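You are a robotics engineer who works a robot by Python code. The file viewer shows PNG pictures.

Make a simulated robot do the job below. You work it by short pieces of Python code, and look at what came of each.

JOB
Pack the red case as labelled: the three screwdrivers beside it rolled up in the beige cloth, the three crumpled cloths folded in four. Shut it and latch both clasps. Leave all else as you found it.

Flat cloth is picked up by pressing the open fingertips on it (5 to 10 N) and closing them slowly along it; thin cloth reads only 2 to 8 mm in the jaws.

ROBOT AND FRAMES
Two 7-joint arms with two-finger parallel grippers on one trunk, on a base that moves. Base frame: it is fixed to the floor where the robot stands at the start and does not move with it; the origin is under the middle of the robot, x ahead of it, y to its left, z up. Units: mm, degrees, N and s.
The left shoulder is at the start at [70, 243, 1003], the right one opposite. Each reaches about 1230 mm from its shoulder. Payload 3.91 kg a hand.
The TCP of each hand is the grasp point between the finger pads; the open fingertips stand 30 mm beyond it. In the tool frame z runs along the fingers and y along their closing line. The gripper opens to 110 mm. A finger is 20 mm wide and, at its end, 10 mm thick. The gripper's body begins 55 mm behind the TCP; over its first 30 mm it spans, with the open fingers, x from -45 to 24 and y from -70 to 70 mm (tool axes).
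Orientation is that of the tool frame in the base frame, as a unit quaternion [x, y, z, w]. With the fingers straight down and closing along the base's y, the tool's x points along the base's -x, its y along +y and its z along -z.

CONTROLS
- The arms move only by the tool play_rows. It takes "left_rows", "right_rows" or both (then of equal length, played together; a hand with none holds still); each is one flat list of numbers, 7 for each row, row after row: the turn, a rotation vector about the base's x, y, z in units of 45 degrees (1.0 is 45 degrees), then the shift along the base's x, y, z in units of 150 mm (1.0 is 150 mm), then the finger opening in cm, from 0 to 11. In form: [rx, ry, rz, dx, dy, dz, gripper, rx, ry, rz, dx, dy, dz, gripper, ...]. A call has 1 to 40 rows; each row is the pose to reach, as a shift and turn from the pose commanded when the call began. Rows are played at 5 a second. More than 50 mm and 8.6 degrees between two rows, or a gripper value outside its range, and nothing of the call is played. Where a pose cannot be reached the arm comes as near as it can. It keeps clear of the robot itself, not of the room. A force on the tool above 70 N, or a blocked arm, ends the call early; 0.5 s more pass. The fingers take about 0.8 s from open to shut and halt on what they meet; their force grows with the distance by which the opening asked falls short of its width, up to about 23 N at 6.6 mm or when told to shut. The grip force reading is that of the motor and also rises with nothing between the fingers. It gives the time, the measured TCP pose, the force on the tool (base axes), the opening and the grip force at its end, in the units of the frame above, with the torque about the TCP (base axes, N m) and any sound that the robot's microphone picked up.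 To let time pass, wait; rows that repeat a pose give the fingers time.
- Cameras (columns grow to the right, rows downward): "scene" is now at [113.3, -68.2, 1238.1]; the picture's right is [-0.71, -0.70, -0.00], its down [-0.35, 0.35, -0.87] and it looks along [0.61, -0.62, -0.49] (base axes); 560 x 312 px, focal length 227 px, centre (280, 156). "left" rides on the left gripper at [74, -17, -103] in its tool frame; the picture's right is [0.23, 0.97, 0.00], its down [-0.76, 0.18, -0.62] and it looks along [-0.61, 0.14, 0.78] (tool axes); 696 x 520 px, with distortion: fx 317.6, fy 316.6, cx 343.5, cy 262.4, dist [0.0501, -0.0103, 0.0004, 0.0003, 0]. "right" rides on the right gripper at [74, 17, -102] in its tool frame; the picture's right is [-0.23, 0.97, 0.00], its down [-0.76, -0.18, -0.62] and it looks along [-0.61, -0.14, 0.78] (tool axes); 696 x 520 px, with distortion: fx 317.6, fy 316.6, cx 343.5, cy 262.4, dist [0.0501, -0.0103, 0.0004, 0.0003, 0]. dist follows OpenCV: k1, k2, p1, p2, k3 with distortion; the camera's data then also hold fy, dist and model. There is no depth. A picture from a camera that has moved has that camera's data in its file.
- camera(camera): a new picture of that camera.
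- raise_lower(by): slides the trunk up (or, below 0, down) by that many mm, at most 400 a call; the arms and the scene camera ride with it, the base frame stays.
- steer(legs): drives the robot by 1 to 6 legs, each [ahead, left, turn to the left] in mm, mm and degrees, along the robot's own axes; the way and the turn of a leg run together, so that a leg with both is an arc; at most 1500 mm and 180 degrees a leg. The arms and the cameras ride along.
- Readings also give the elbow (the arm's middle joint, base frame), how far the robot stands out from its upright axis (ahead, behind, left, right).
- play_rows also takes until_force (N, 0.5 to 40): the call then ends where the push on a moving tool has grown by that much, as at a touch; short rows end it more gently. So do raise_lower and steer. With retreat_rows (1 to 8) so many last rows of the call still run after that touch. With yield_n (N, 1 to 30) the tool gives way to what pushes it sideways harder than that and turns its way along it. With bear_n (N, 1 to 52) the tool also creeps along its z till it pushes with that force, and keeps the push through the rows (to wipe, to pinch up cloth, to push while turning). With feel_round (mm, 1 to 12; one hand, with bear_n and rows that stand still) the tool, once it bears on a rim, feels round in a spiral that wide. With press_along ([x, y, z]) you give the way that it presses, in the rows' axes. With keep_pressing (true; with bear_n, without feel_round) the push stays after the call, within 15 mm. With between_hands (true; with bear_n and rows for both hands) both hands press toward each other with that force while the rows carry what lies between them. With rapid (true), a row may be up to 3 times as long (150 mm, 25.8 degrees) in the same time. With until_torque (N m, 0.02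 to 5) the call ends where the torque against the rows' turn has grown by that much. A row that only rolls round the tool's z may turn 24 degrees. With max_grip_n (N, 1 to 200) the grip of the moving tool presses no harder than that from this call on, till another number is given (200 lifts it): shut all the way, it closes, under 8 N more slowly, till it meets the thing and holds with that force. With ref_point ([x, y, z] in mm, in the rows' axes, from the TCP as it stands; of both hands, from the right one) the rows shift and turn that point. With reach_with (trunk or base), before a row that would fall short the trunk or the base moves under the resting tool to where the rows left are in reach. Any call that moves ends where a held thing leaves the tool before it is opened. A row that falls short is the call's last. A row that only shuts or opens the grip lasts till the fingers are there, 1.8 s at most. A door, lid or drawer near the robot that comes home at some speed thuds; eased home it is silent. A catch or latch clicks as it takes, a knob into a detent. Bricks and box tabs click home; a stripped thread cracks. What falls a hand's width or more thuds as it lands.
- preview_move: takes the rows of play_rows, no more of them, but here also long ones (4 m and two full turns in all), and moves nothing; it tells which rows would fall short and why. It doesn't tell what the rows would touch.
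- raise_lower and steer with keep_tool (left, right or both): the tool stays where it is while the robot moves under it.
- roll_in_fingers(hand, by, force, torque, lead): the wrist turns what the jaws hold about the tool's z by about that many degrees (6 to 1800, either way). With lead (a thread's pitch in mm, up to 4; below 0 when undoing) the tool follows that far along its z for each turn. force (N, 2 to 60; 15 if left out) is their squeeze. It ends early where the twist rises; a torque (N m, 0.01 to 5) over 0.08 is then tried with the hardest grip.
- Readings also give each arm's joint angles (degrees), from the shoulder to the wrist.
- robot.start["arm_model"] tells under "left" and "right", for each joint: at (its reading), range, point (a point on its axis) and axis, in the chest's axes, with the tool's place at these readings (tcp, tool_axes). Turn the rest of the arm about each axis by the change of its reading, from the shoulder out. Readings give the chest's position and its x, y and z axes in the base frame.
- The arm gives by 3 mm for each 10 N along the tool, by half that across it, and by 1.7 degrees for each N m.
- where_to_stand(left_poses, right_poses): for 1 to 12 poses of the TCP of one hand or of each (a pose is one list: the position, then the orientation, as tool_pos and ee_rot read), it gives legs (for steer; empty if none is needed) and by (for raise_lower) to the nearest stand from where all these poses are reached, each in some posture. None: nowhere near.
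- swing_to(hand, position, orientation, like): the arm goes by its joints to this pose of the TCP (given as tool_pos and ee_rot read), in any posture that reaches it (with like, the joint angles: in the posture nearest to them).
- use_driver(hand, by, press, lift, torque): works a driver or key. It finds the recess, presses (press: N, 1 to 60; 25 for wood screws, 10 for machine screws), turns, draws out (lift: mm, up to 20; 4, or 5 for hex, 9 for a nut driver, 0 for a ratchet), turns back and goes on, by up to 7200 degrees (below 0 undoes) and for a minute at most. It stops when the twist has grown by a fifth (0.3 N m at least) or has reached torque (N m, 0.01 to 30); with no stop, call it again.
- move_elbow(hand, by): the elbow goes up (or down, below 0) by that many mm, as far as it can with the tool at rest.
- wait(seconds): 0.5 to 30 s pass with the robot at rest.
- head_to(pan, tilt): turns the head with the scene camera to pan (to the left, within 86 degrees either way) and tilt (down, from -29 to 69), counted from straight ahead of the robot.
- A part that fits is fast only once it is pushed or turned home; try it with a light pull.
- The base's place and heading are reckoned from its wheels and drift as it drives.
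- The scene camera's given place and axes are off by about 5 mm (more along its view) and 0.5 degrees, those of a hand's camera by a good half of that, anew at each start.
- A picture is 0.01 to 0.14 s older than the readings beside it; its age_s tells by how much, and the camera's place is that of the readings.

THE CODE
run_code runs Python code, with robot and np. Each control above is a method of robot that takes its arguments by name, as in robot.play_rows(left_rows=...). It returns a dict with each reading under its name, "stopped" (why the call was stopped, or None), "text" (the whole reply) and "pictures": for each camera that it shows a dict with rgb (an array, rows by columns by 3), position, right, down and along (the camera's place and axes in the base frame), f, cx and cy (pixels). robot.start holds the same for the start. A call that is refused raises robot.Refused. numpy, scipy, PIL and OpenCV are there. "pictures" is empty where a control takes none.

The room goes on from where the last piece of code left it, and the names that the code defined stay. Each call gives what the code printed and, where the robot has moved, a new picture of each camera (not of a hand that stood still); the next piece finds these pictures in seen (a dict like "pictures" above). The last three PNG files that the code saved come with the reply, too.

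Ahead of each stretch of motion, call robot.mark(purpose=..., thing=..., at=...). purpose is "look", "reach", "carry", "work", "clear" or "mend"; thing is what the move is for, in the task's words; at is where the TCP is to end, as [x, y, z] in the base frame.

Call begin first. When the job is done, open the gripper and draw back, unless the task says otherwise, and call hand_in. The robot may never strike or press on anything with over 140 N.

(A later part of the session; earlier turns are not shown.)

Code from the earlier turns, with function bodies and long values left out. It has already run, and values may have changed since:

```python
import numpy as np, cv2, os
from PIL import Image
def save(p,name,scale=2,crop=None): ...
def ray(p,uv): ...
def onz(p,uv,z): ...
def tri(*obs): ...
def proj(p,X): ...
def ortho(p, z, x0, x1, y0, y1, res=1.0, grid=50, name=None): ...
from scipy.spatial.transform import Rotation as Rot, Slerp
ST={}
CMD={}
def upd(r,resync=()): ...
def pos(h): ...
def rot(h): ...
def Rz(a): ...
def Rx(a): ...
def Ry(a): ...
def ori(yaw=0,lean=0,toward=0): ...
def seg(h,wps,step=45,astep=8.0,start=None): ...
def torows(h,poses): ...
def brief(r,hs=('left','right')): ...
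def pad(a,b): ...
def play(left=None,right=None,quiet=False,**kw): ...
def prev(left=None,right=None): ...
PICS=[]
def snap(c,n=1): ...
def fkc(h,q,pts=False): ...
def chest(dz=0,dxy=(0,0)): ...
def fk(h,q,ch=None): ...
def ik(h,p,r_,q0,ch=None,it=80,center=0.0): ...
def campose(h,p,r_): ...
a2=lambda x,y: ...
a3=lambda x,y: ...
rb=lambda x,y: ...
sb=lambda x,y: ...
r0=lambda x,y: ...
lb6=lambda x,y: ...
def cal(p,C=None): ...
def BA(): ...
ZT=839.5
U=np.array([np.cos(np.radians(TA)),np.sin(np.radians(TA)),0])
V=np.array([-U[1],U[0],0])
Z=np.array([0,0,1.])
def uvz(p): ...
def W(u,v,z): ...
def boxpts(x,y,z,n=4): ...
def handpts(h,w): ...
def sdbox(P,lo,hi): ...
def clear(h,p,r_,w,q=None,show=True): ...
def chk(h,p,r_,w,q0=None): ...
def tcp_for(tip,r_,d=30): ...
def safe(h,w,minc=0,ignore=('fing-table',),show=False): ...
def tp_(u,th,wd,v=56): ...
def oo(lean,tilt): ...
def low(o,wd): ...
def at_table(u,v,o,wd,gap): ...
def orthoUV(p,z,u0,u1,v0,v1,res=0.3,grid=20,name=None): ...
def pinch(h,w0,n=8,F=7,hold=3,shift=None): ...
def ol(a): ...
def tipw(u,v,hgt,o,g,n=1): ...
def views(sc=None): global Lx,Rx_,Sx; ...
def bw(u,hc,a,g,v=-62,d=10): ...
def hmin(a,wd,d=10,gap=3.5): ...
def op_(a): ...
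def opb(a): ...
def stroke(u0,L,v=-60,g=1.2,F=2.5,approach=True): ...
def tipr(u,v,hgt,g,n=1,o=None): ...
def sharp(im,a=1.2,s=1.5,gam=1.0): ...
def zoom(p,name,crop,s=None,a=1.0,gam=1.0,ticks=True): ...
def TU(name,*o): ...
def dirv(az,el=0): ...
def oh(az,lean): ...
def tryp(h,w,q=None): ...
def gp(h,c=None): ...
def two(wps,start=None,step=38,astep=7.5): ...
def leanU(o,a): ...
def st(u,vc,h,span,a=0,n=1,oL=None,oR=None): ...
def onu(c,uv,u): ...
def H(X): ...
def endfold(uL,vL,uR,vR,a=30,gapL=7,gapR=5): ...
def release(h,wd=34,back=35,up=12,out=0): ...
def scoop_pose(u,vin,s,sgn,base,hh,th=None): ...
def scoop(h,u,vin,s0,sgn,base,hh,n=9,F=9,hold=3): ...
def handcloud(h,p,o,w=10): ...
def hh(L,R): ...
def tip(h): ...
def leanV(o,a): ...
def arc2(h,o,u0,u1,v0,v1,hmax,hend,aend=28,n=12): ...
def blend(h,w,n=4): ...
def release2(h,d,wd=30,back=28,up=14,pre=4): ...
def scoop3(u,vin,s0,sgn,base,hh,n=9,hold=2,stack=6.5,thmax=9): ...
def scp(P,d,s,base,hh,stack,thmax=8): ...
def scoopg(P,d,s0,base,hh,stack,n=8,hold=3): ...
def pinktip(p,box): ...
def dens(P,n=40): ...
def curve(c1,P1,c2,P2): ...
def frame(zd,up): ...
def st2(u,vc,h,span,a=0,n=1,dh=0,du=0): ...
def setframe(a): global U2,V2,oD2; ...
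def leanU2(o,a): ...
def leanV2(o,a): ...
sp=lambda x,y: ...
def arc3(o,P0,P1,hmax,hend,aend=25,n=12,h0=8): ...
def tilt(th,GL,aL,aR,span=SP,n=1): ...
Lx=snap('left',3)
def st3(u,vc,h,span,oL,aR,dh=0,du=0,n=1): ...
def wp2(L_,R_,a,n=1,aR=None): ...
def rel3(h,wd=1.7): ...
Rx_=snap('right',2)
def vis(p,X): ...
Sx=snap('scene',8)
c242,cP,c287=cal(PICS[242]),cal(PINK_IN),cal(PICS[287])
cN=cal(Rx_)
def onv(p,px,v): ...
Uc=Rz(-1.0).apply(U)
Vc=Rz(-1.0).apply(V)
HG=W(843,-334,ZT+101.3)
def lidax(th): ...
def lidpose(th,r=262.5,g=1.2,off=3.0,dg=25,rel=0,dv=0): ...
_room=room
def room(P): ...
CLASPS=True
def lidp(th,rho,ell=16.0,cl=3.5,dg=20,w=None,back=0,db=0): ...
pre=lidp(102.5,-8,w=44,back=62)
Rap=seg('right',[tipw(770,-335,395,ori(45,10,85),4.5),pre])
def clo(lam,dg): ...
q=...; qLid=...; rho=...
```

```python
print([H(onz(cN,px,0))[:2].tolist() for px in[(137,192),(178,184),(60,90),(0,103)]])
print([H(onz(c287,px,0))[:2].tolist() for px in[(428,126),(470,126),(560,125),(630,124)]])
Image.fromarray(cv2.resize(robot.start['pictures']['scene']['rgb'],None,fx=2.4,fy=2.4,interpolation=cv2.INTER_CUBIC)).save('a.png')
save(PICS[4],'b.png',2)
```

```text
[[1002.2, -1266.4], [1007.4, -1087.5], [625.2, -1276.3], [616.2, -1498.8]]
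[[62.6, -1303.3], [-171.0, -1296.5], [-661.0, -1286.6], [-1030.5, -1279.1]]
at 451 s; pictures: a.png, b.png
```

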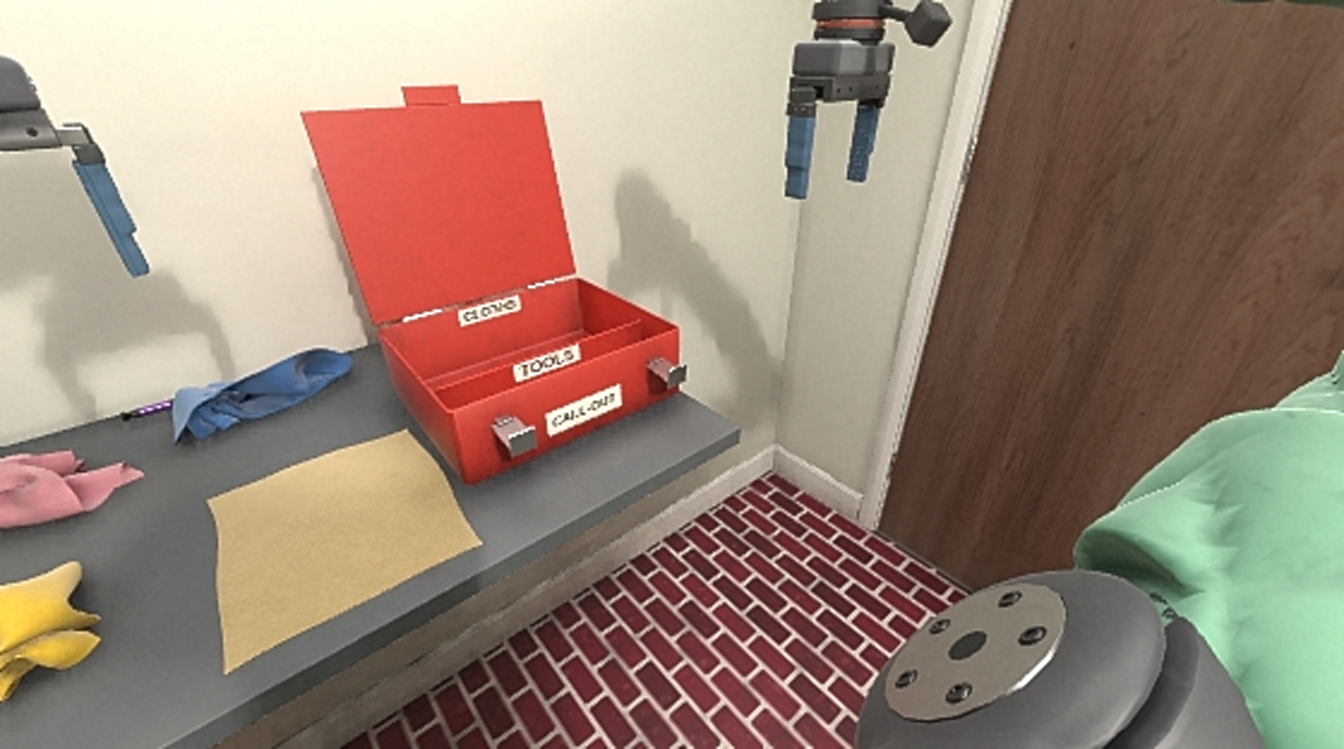

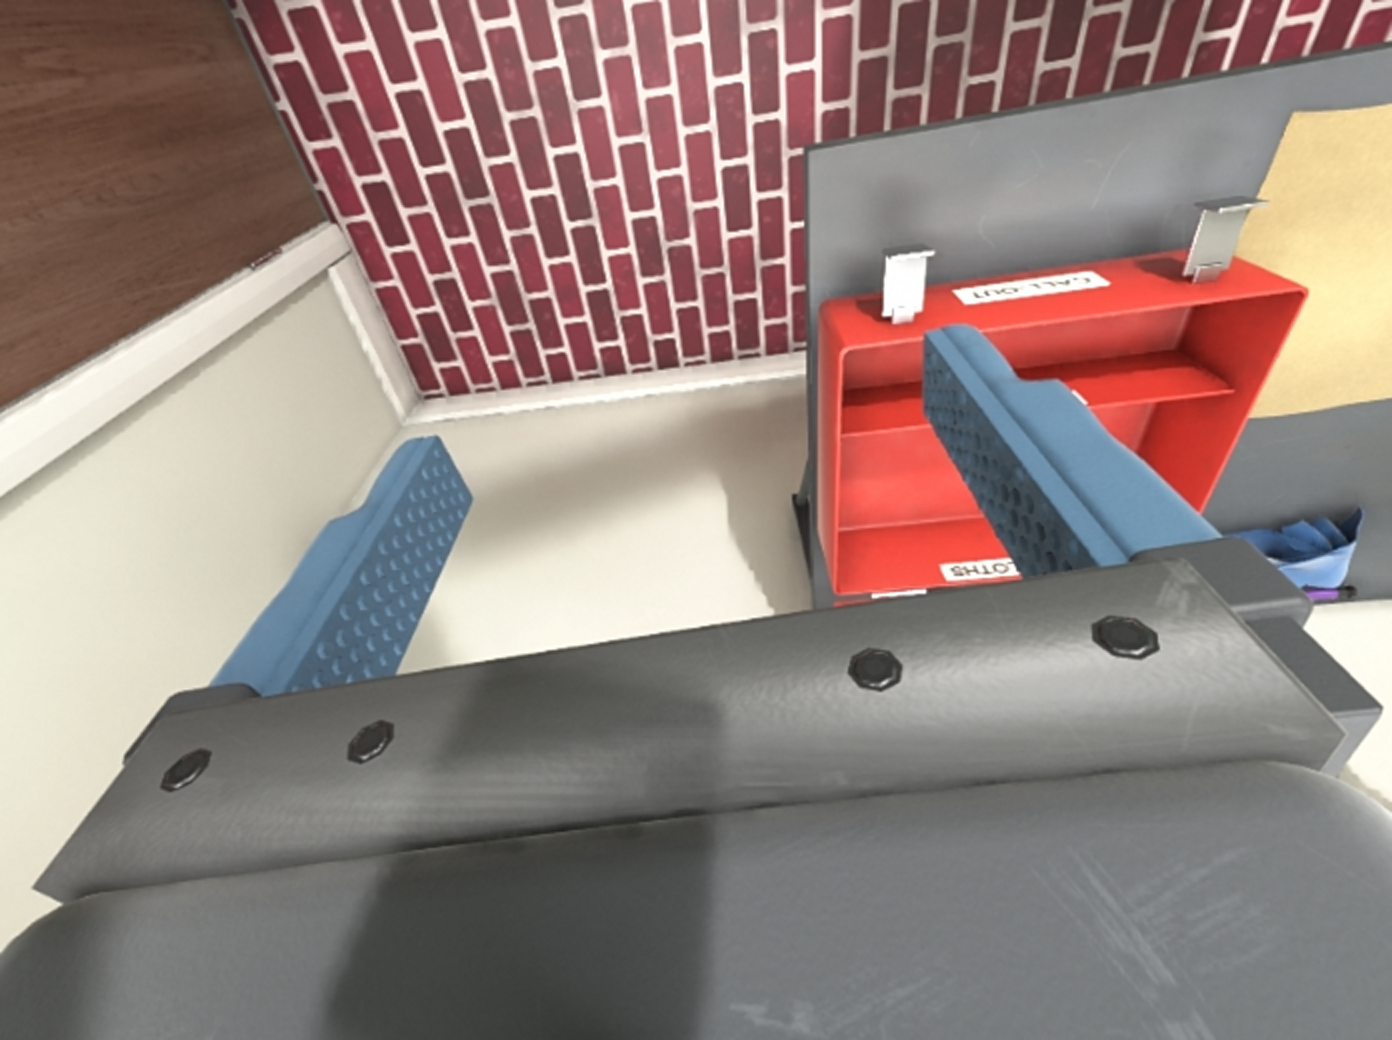

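```python
DGL=28;rho=lambda th:np.interp(th,[0,102.5],[48,-8])
pre=lidp(102.5,-8,w=40,back=50,dg=DGL)
R=seg('right',[tipw(770,-335,395,ori(45,10,85),4.5),pre])
oCL,dC,NC=clo(35,-20)
L=seg('left',[tipw(620,20,120,ori(-15,28,-20),2.0),tipw(505,-160,62,oCL,0),tipw(502,-222,52,oCL,0)])
print(len(L),len(R),hh(L,R));assert hh(L,R)[0]>10
safe('left',L);safe('right',R)
prev(left=L,right=R)
robot.mark(purpose='reach',thing='tab of the lid',at=lidp(102.5,-8,dg=DGL)[0].round().tolist())
r=play(left=L,right=R)
views();zoom(Sx,'c.png',(335,0,500,240))
```

```text
15 13 (345, 6)
left rows 15 worst ('fing-claspL', np.float64(31.30084255989794), 14) ikerr 0.1 qend [  98.   -2. -112.  131.   26.  -89.  129.]
right rows 13 worst ('fing-lid', np.float64(27.273118384303007), 11) ikerr 0.0 qend [114.  51. -96.  69. 127. -97. -58.]
every row is in reach
t 454.4 stopped: None
  left [458.7, -255.4, 907.6] F [-0.6, -0.1, -0.7] w 0.0 gf 18.5 q [95.9, -1.2, -111.3, 130.7, 24.4, -89.2, 126.9] elb [608.0, 197.0, 1186.0]
  right [873.5, -430.7, 1268.7] F [0.0, 0.2, 0.5] w 41.2 gf 0.1 q [113.5, 50.4, -96.3, 68.5, 126.9, -97.0, -58.0] elb [414.0, -636.0, 1289.0]
  > left joints allow a turn about the tool's z of: [90.0, -130.0]
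  > right joints allow a turn about the tool's z of: [240.0, -120.0]
at 454 s; pictures: scene, right, left, a.png, b.png, c.png
```

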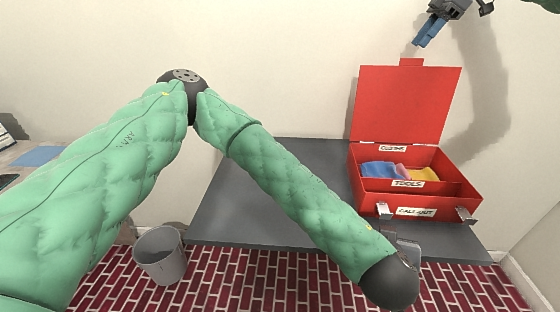

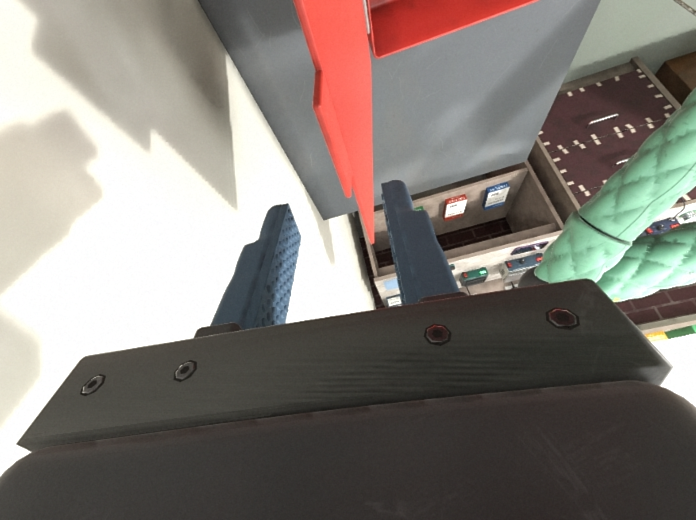

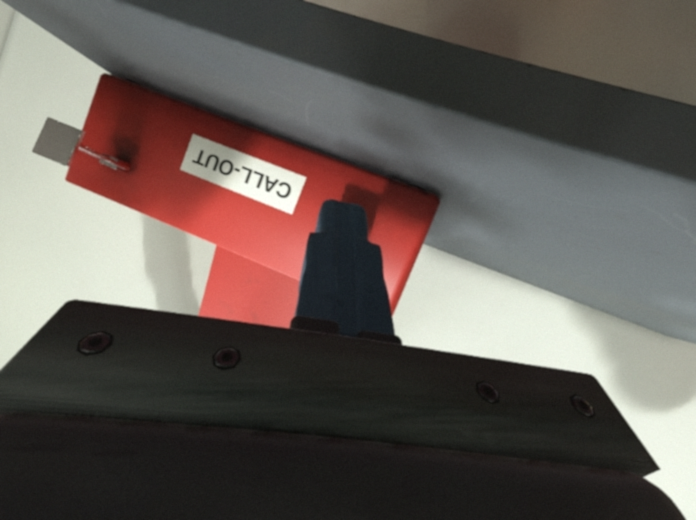

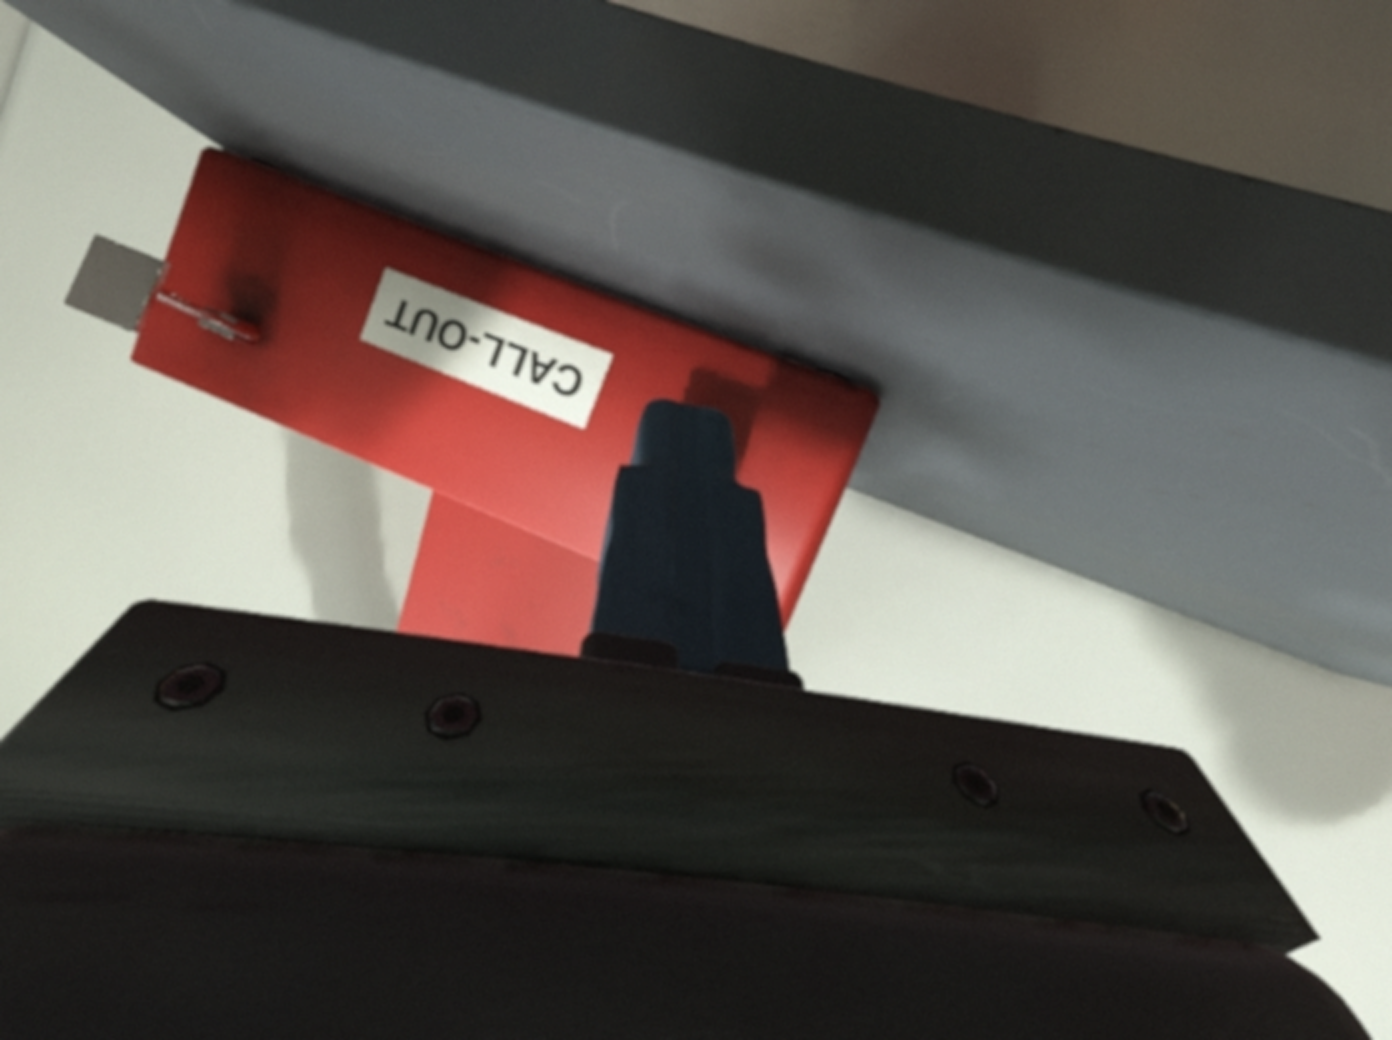

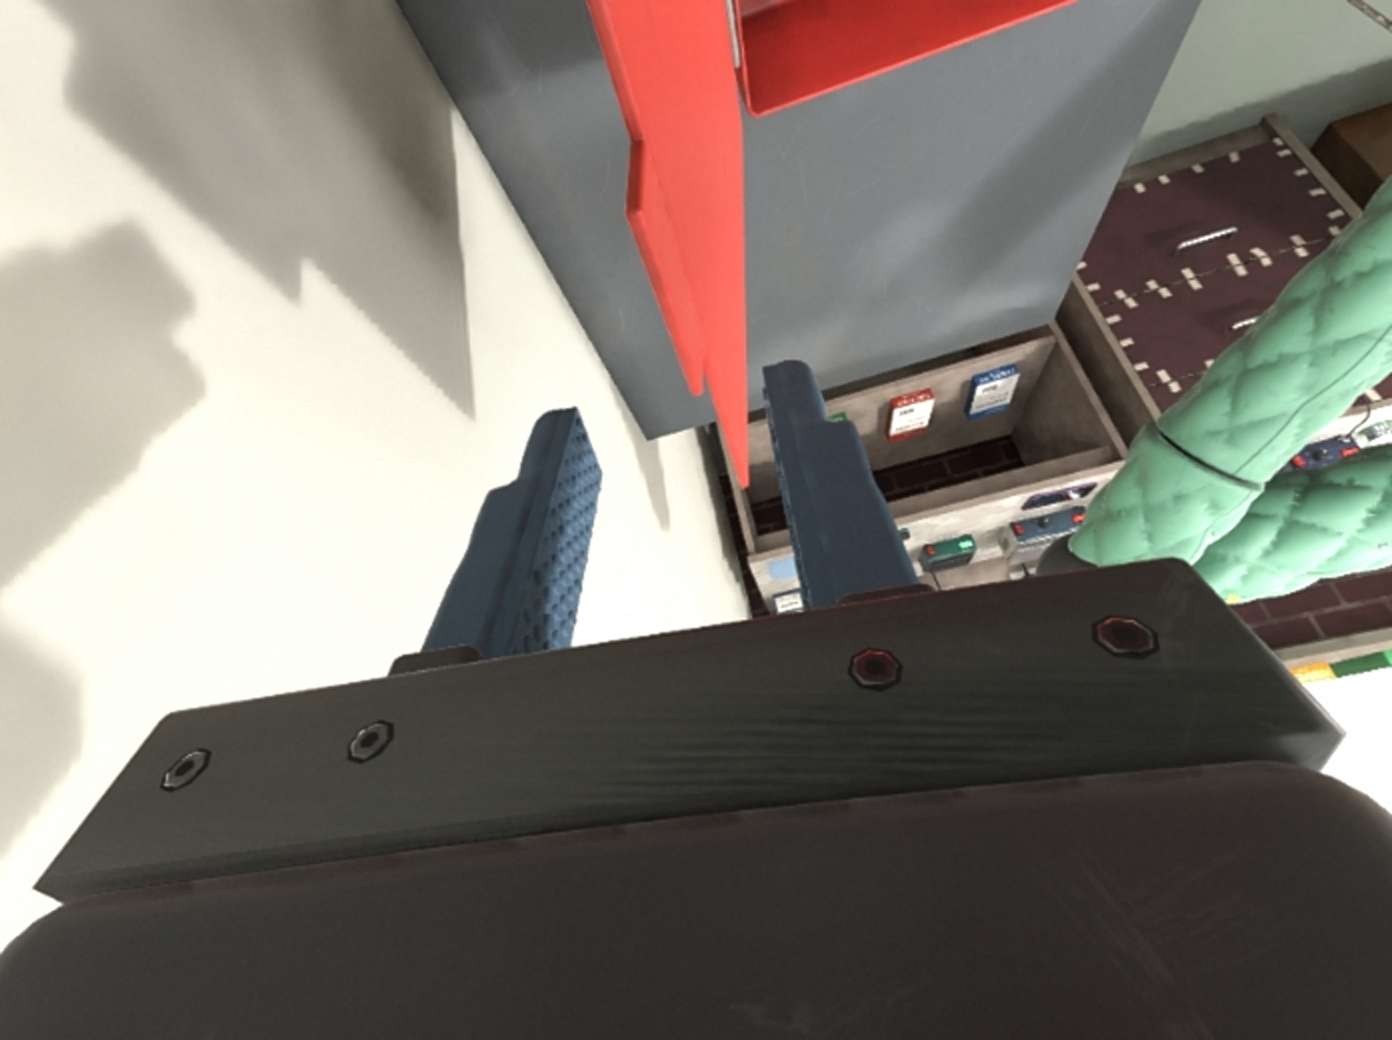

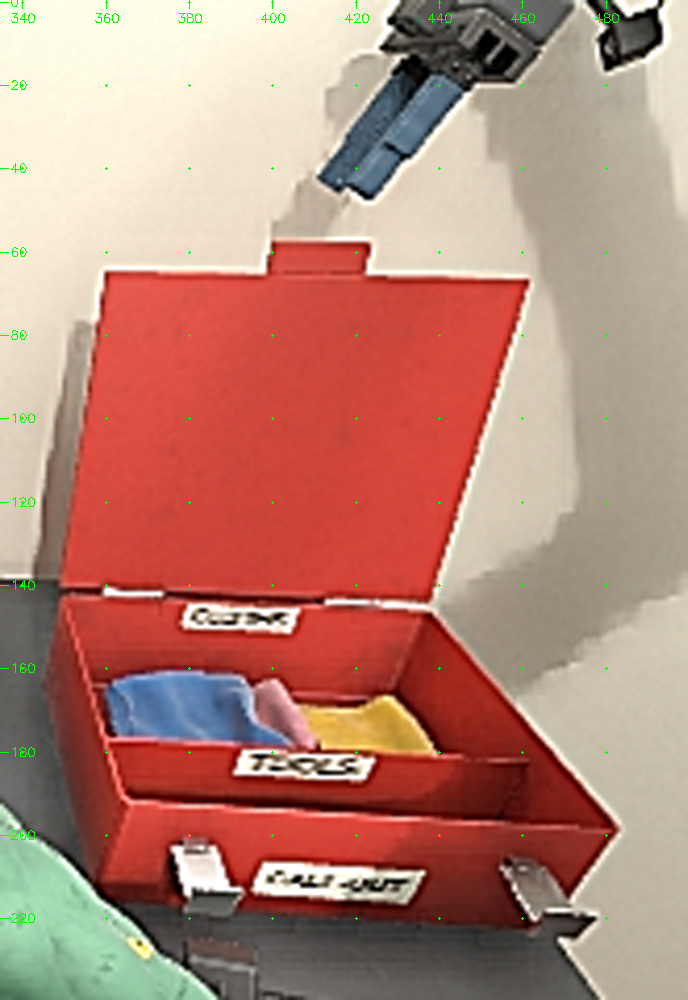

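```python
cL,cR,cS=cal(Lx),cal(Rx_),cal(Sx)
zoom(Rx_,'a.png',(295,50,385,250),gam=1.0)
def lidc(X):
    e1,n=lidax(102.5);D=X-HG;return np.array([D@e1,D@Vc,D@n]).round(1)
for n_,a,b in[('tab right top',(319,104),(423.8,57.8)),('tab left top',(351,197),(400,57.2)),('tab right root',(321.5,70),(422.5,65.8)),('lid left top',(374,243),(359.8,64.5))]:
    X=TU(n_,(cR,a),(cS,b));print('     lid frame',lidc(X))
e1,n=lidax(102.5)
print([proj(cR,HG+e1*275+Vc*v+n*b).round(1).tolist() for v in(-35,35) for b in(1,5)])
zoom(Lx,'b.png',(20,100,150,200),gam=0.8)
zoom(Sx,'c.png',(445,195,490,230))
```

```text
tab right top uvh [ 904.5 -368.   370.3] [1.0, 1.0]
     lid frame [276.1 -33.    2.4]
tab left top uvh [ 905.3 -299.2  370.5] [0.4, 0.4]
     lid frame [276.2  35.9   2. ]
tab right root uvh [ 899.4 -368.4  349.3] [2.4, 2.4]
     lid frame [254.5 -33.4   2. ]
lid left top uvh [ 901.8 -183.6  347.5] [0.4, 0.4]
     lid frame [252.5 151.4   1.5]
[[[321.3, 94.5]], [[312.0, 96.1]], [[352.4, 193.7]], [[346.0, 194.3]]]
at 454 s; pictures: a.png, b.png, c.png
```

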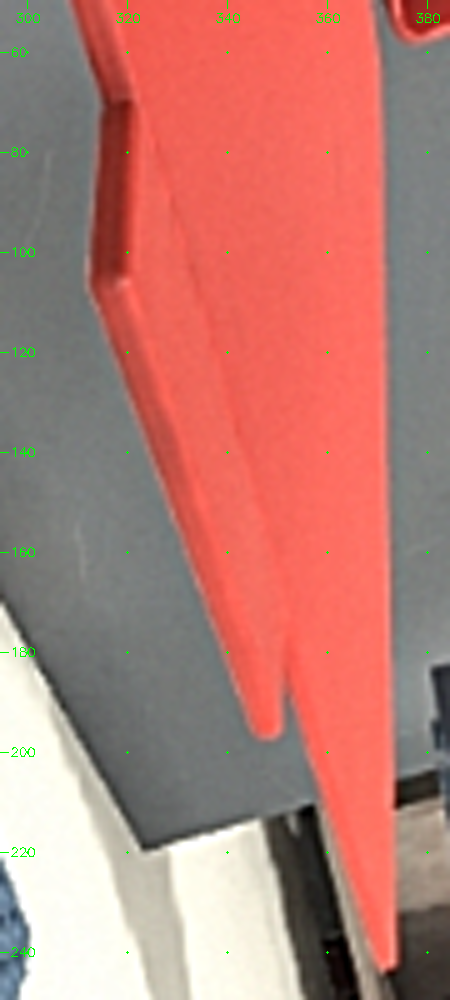

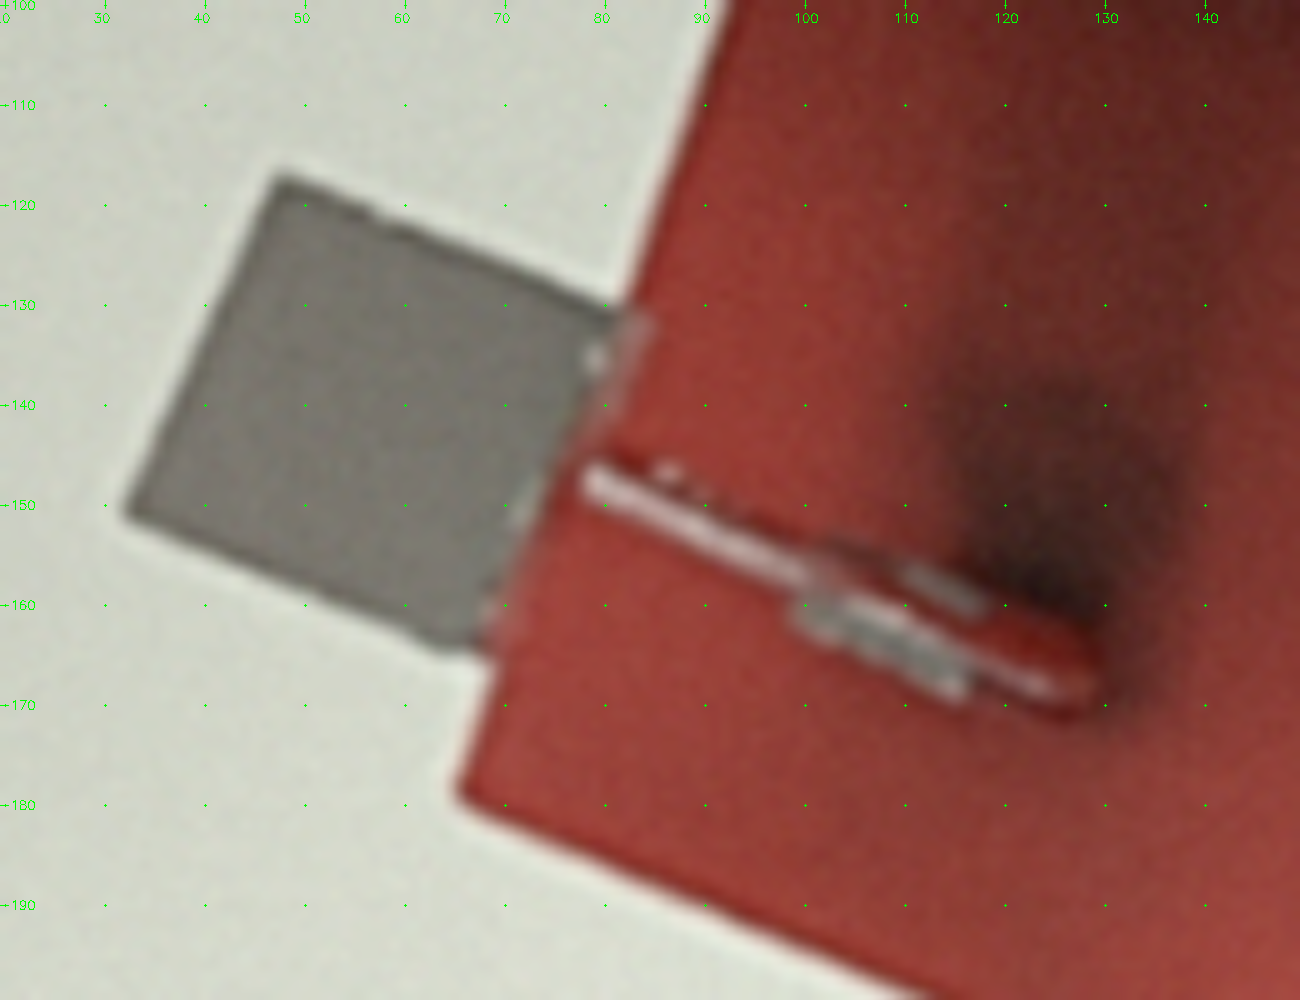

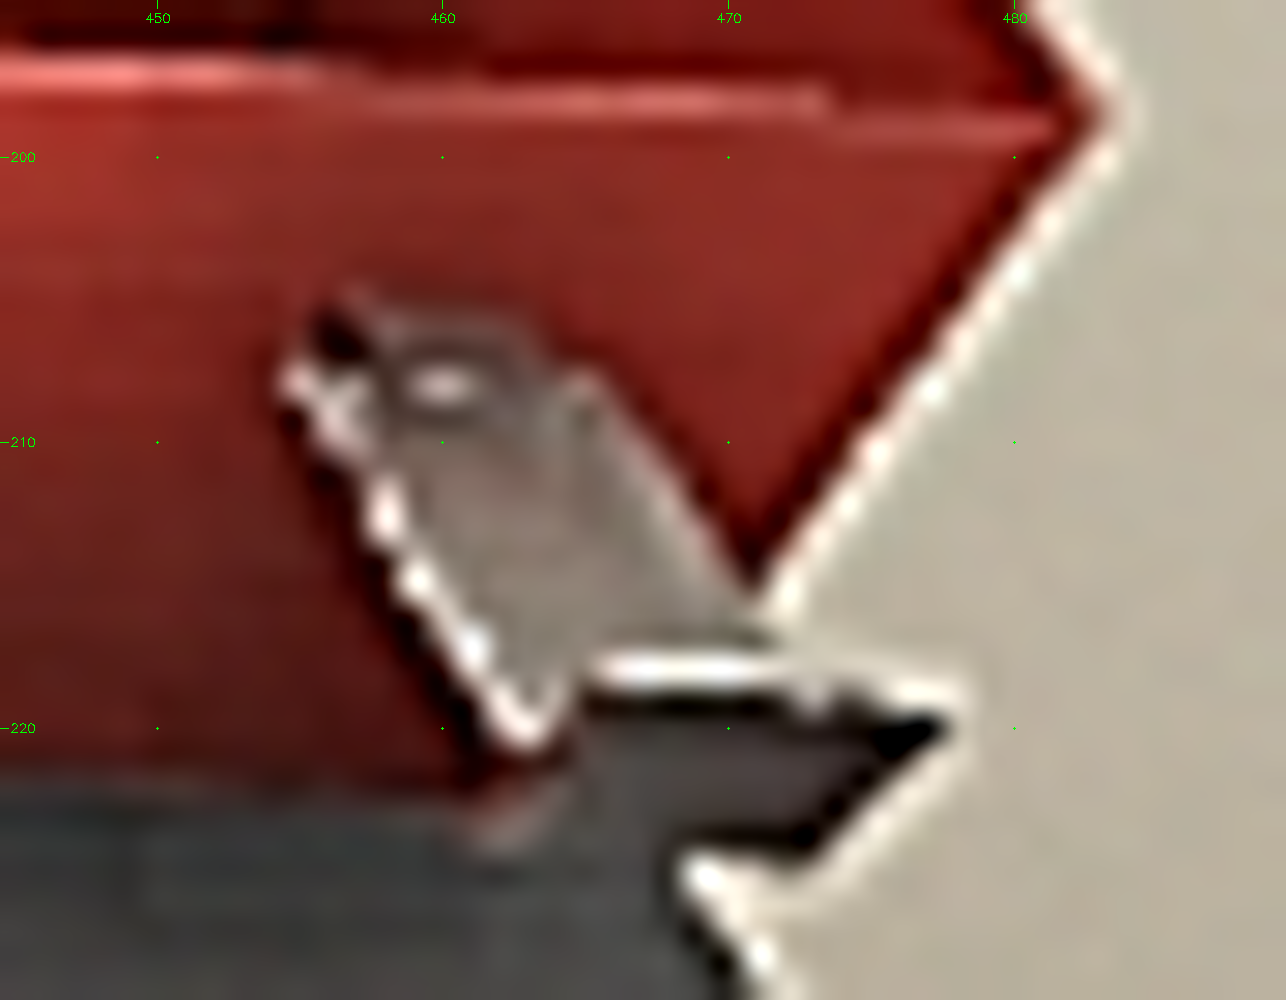

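```python
g0=lidp(102.5,-8,dg=DGL,db=0.5)
R=seg('right',[lidp(102.5,-8,dg=DGL,db=0.5,w=24,back=22)+(2,),g0+(2,)])
r=play(right=R)
robot.mark(purpose='work',thing='lid of the red case, shut it',at=lidp(0,48,dg=DGL)[0].round().tolist())
R=[lidp(th,rho(th),dg=DGL,db=0.5) for th in(101,99.5,98)]
R=[(a,b,g0[2]) for a,b,c in R]
r=play(right=R,until_force=10)
views();zoom(Sx,'c.png',(335,0,500,240))
```

```text
t 455.6 stopped: None
  right [870.0, -431.5, 1219.0] F [0.1, 0.1, 0.3] w 14.2 gf 0.0 q [110.2, 52.7, -95.5, 72.4, 125.4, -93.9, -58.0] elb [407.0, -650.0, 1263.0]
  > right joints allow a turn about the tool's z of: [240.0, -120.0]
t 456.9 stopped: None
  right [848.3, -428.9, 1223.0] F [-0.1, 0.1, 0.2] w 14.2 gf 0.3 q [111.8, 55.4, -96.2, 77.4, 125.0, -91.4, -56.8] elb [385.0, -666.0, 1263.0]
  > right joints allow a turn about the tool's z of: [240.0, -120.0]
at 457 s; pictures: scene, right, a.png, b.png, c.png
```

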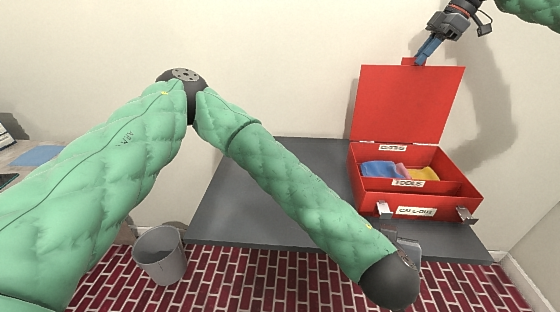

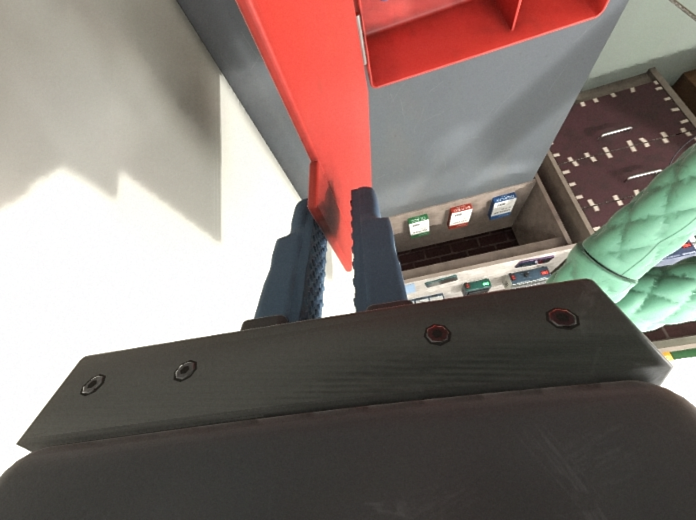

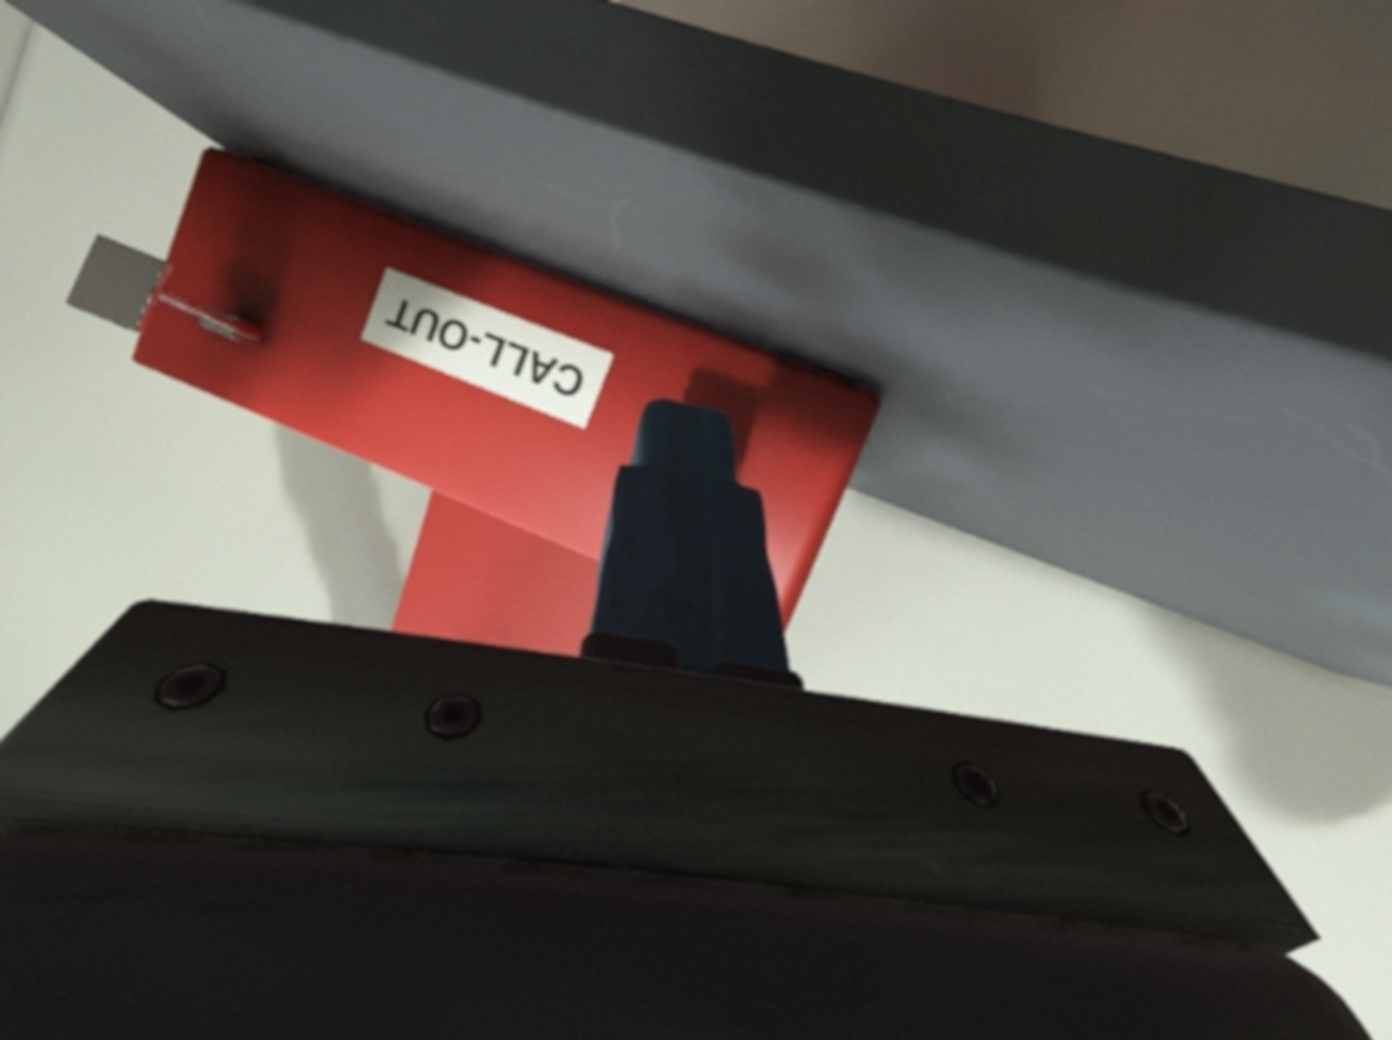

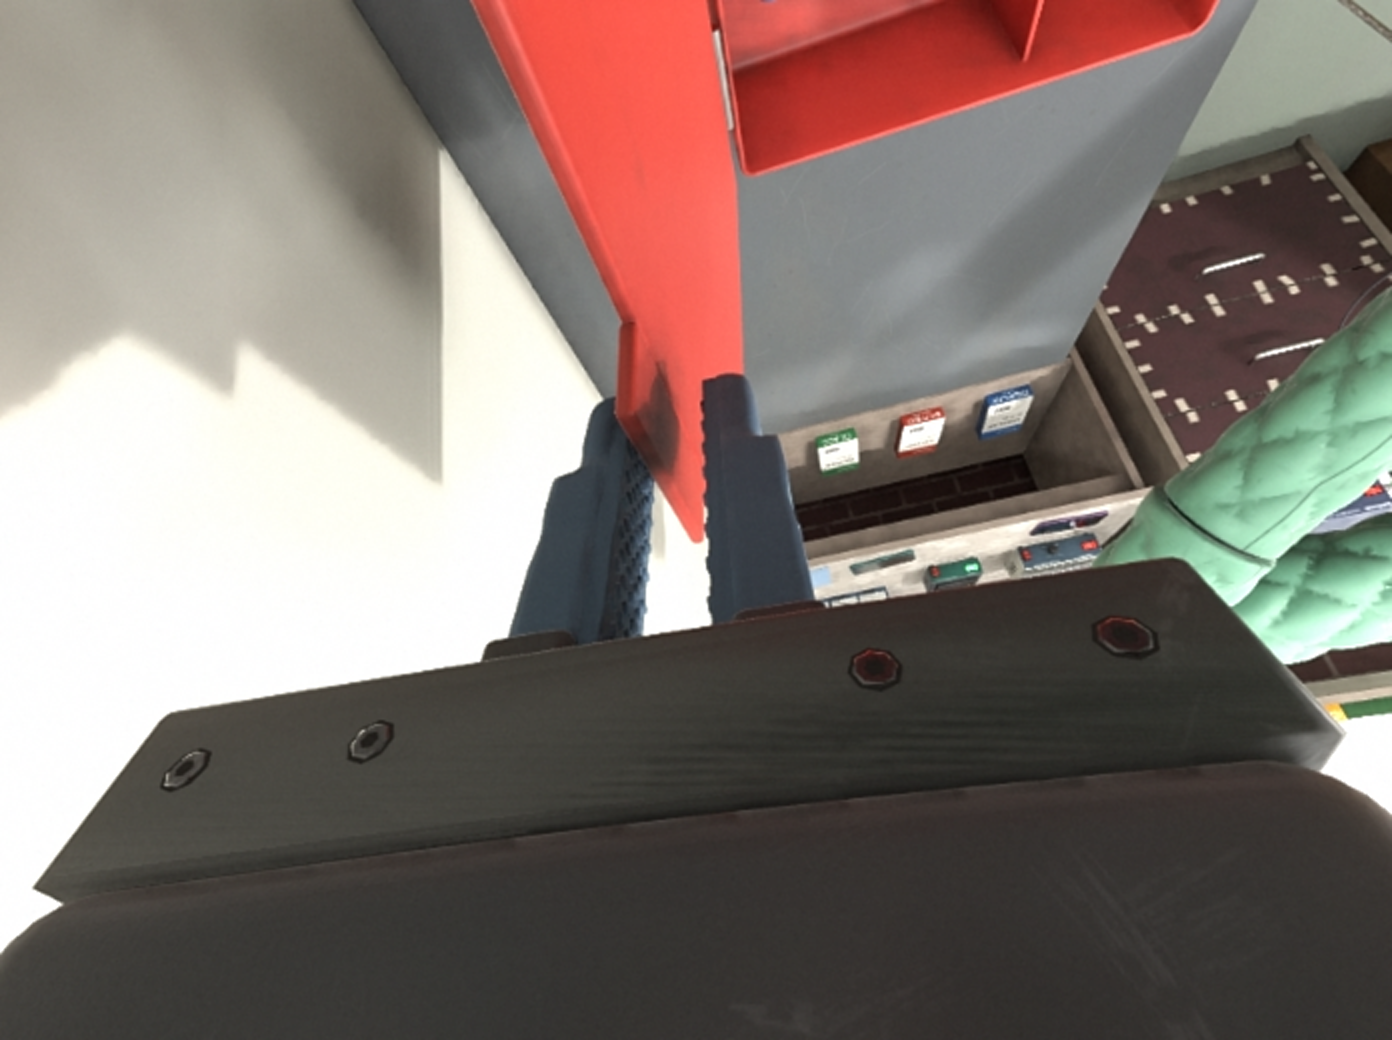

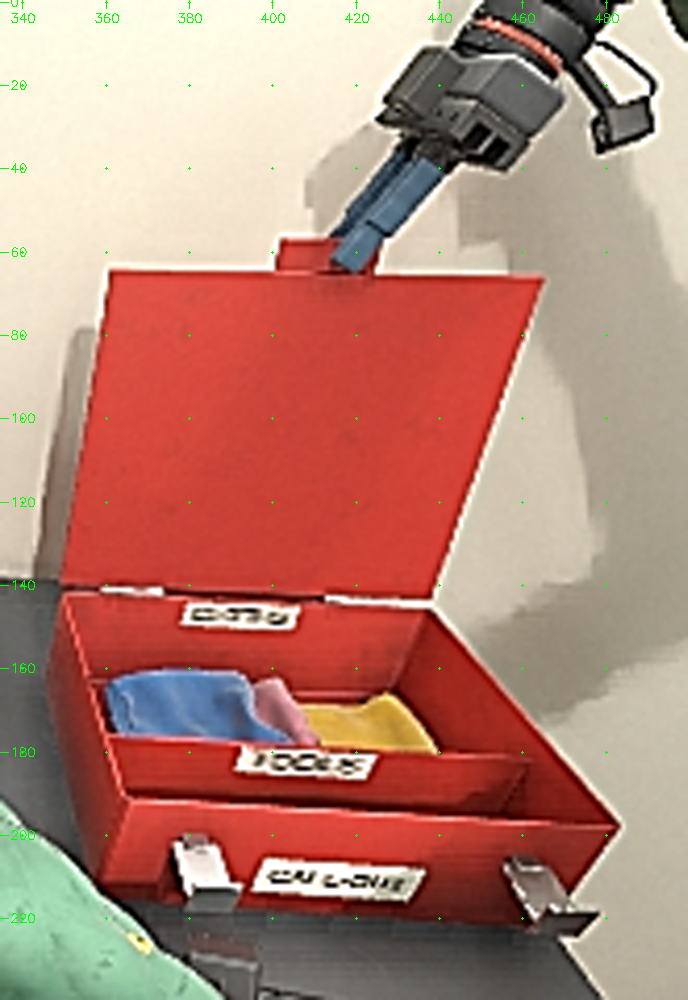

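```python
ths=[94,88,81,74,67,60,53,46,39,32,25,19,14,10,7,5,3.5]
R=[]
for i,th in enumerate(ths):
    a,b,c=lidp(th,rho(th),dg=DGL,db=0.5);t2=ths[min(i+2,len(ths)-1)]
    R.append((a,b,max(1.42,lidp(t2,rho(t2),dg=DGL,db=0.5)[2])))
print([round(x[2],1) for x in R])
print(hh([CMD['left']+(0,)],R));assert hh([CMD['left']+(0,)],R)[0]>10
prev(right=R)
r=play(right=R)
LIDANG=3
views();zoom(Sx,'c.png',(335,110,500,250))
```

```text
[1.4, 1.4, np.float64(1.5), np.float64(1.6), np.float64(1.8), np.float64(1.9), np.float64(2.1), np.float64(2.3), np.float64(2.4), np.float64(2.6), np.float64(2.8), np.float64(2.9), np.float64(3.0), np.float64(3.1), np.float64(3.1), np.float64(3.1), np.float64(3.1)]
(77, 16)
every row is in reach
t 460.7 stopped: None
  right [536.0, -395.0, 974.8] F [-0.9, 0.6, -0.8] w 31.4 gf 0.4 q [102.1, 98.2, -107.1, 140.9, 74.0, -41.5, -46.0] elb [31.0, -783.0, 1123.0]
  > right joints allow a turn about the tool's z of: [220.0, -120.0]
at 461 s; pictures: scene, right, a.png, b.png, c.png
```

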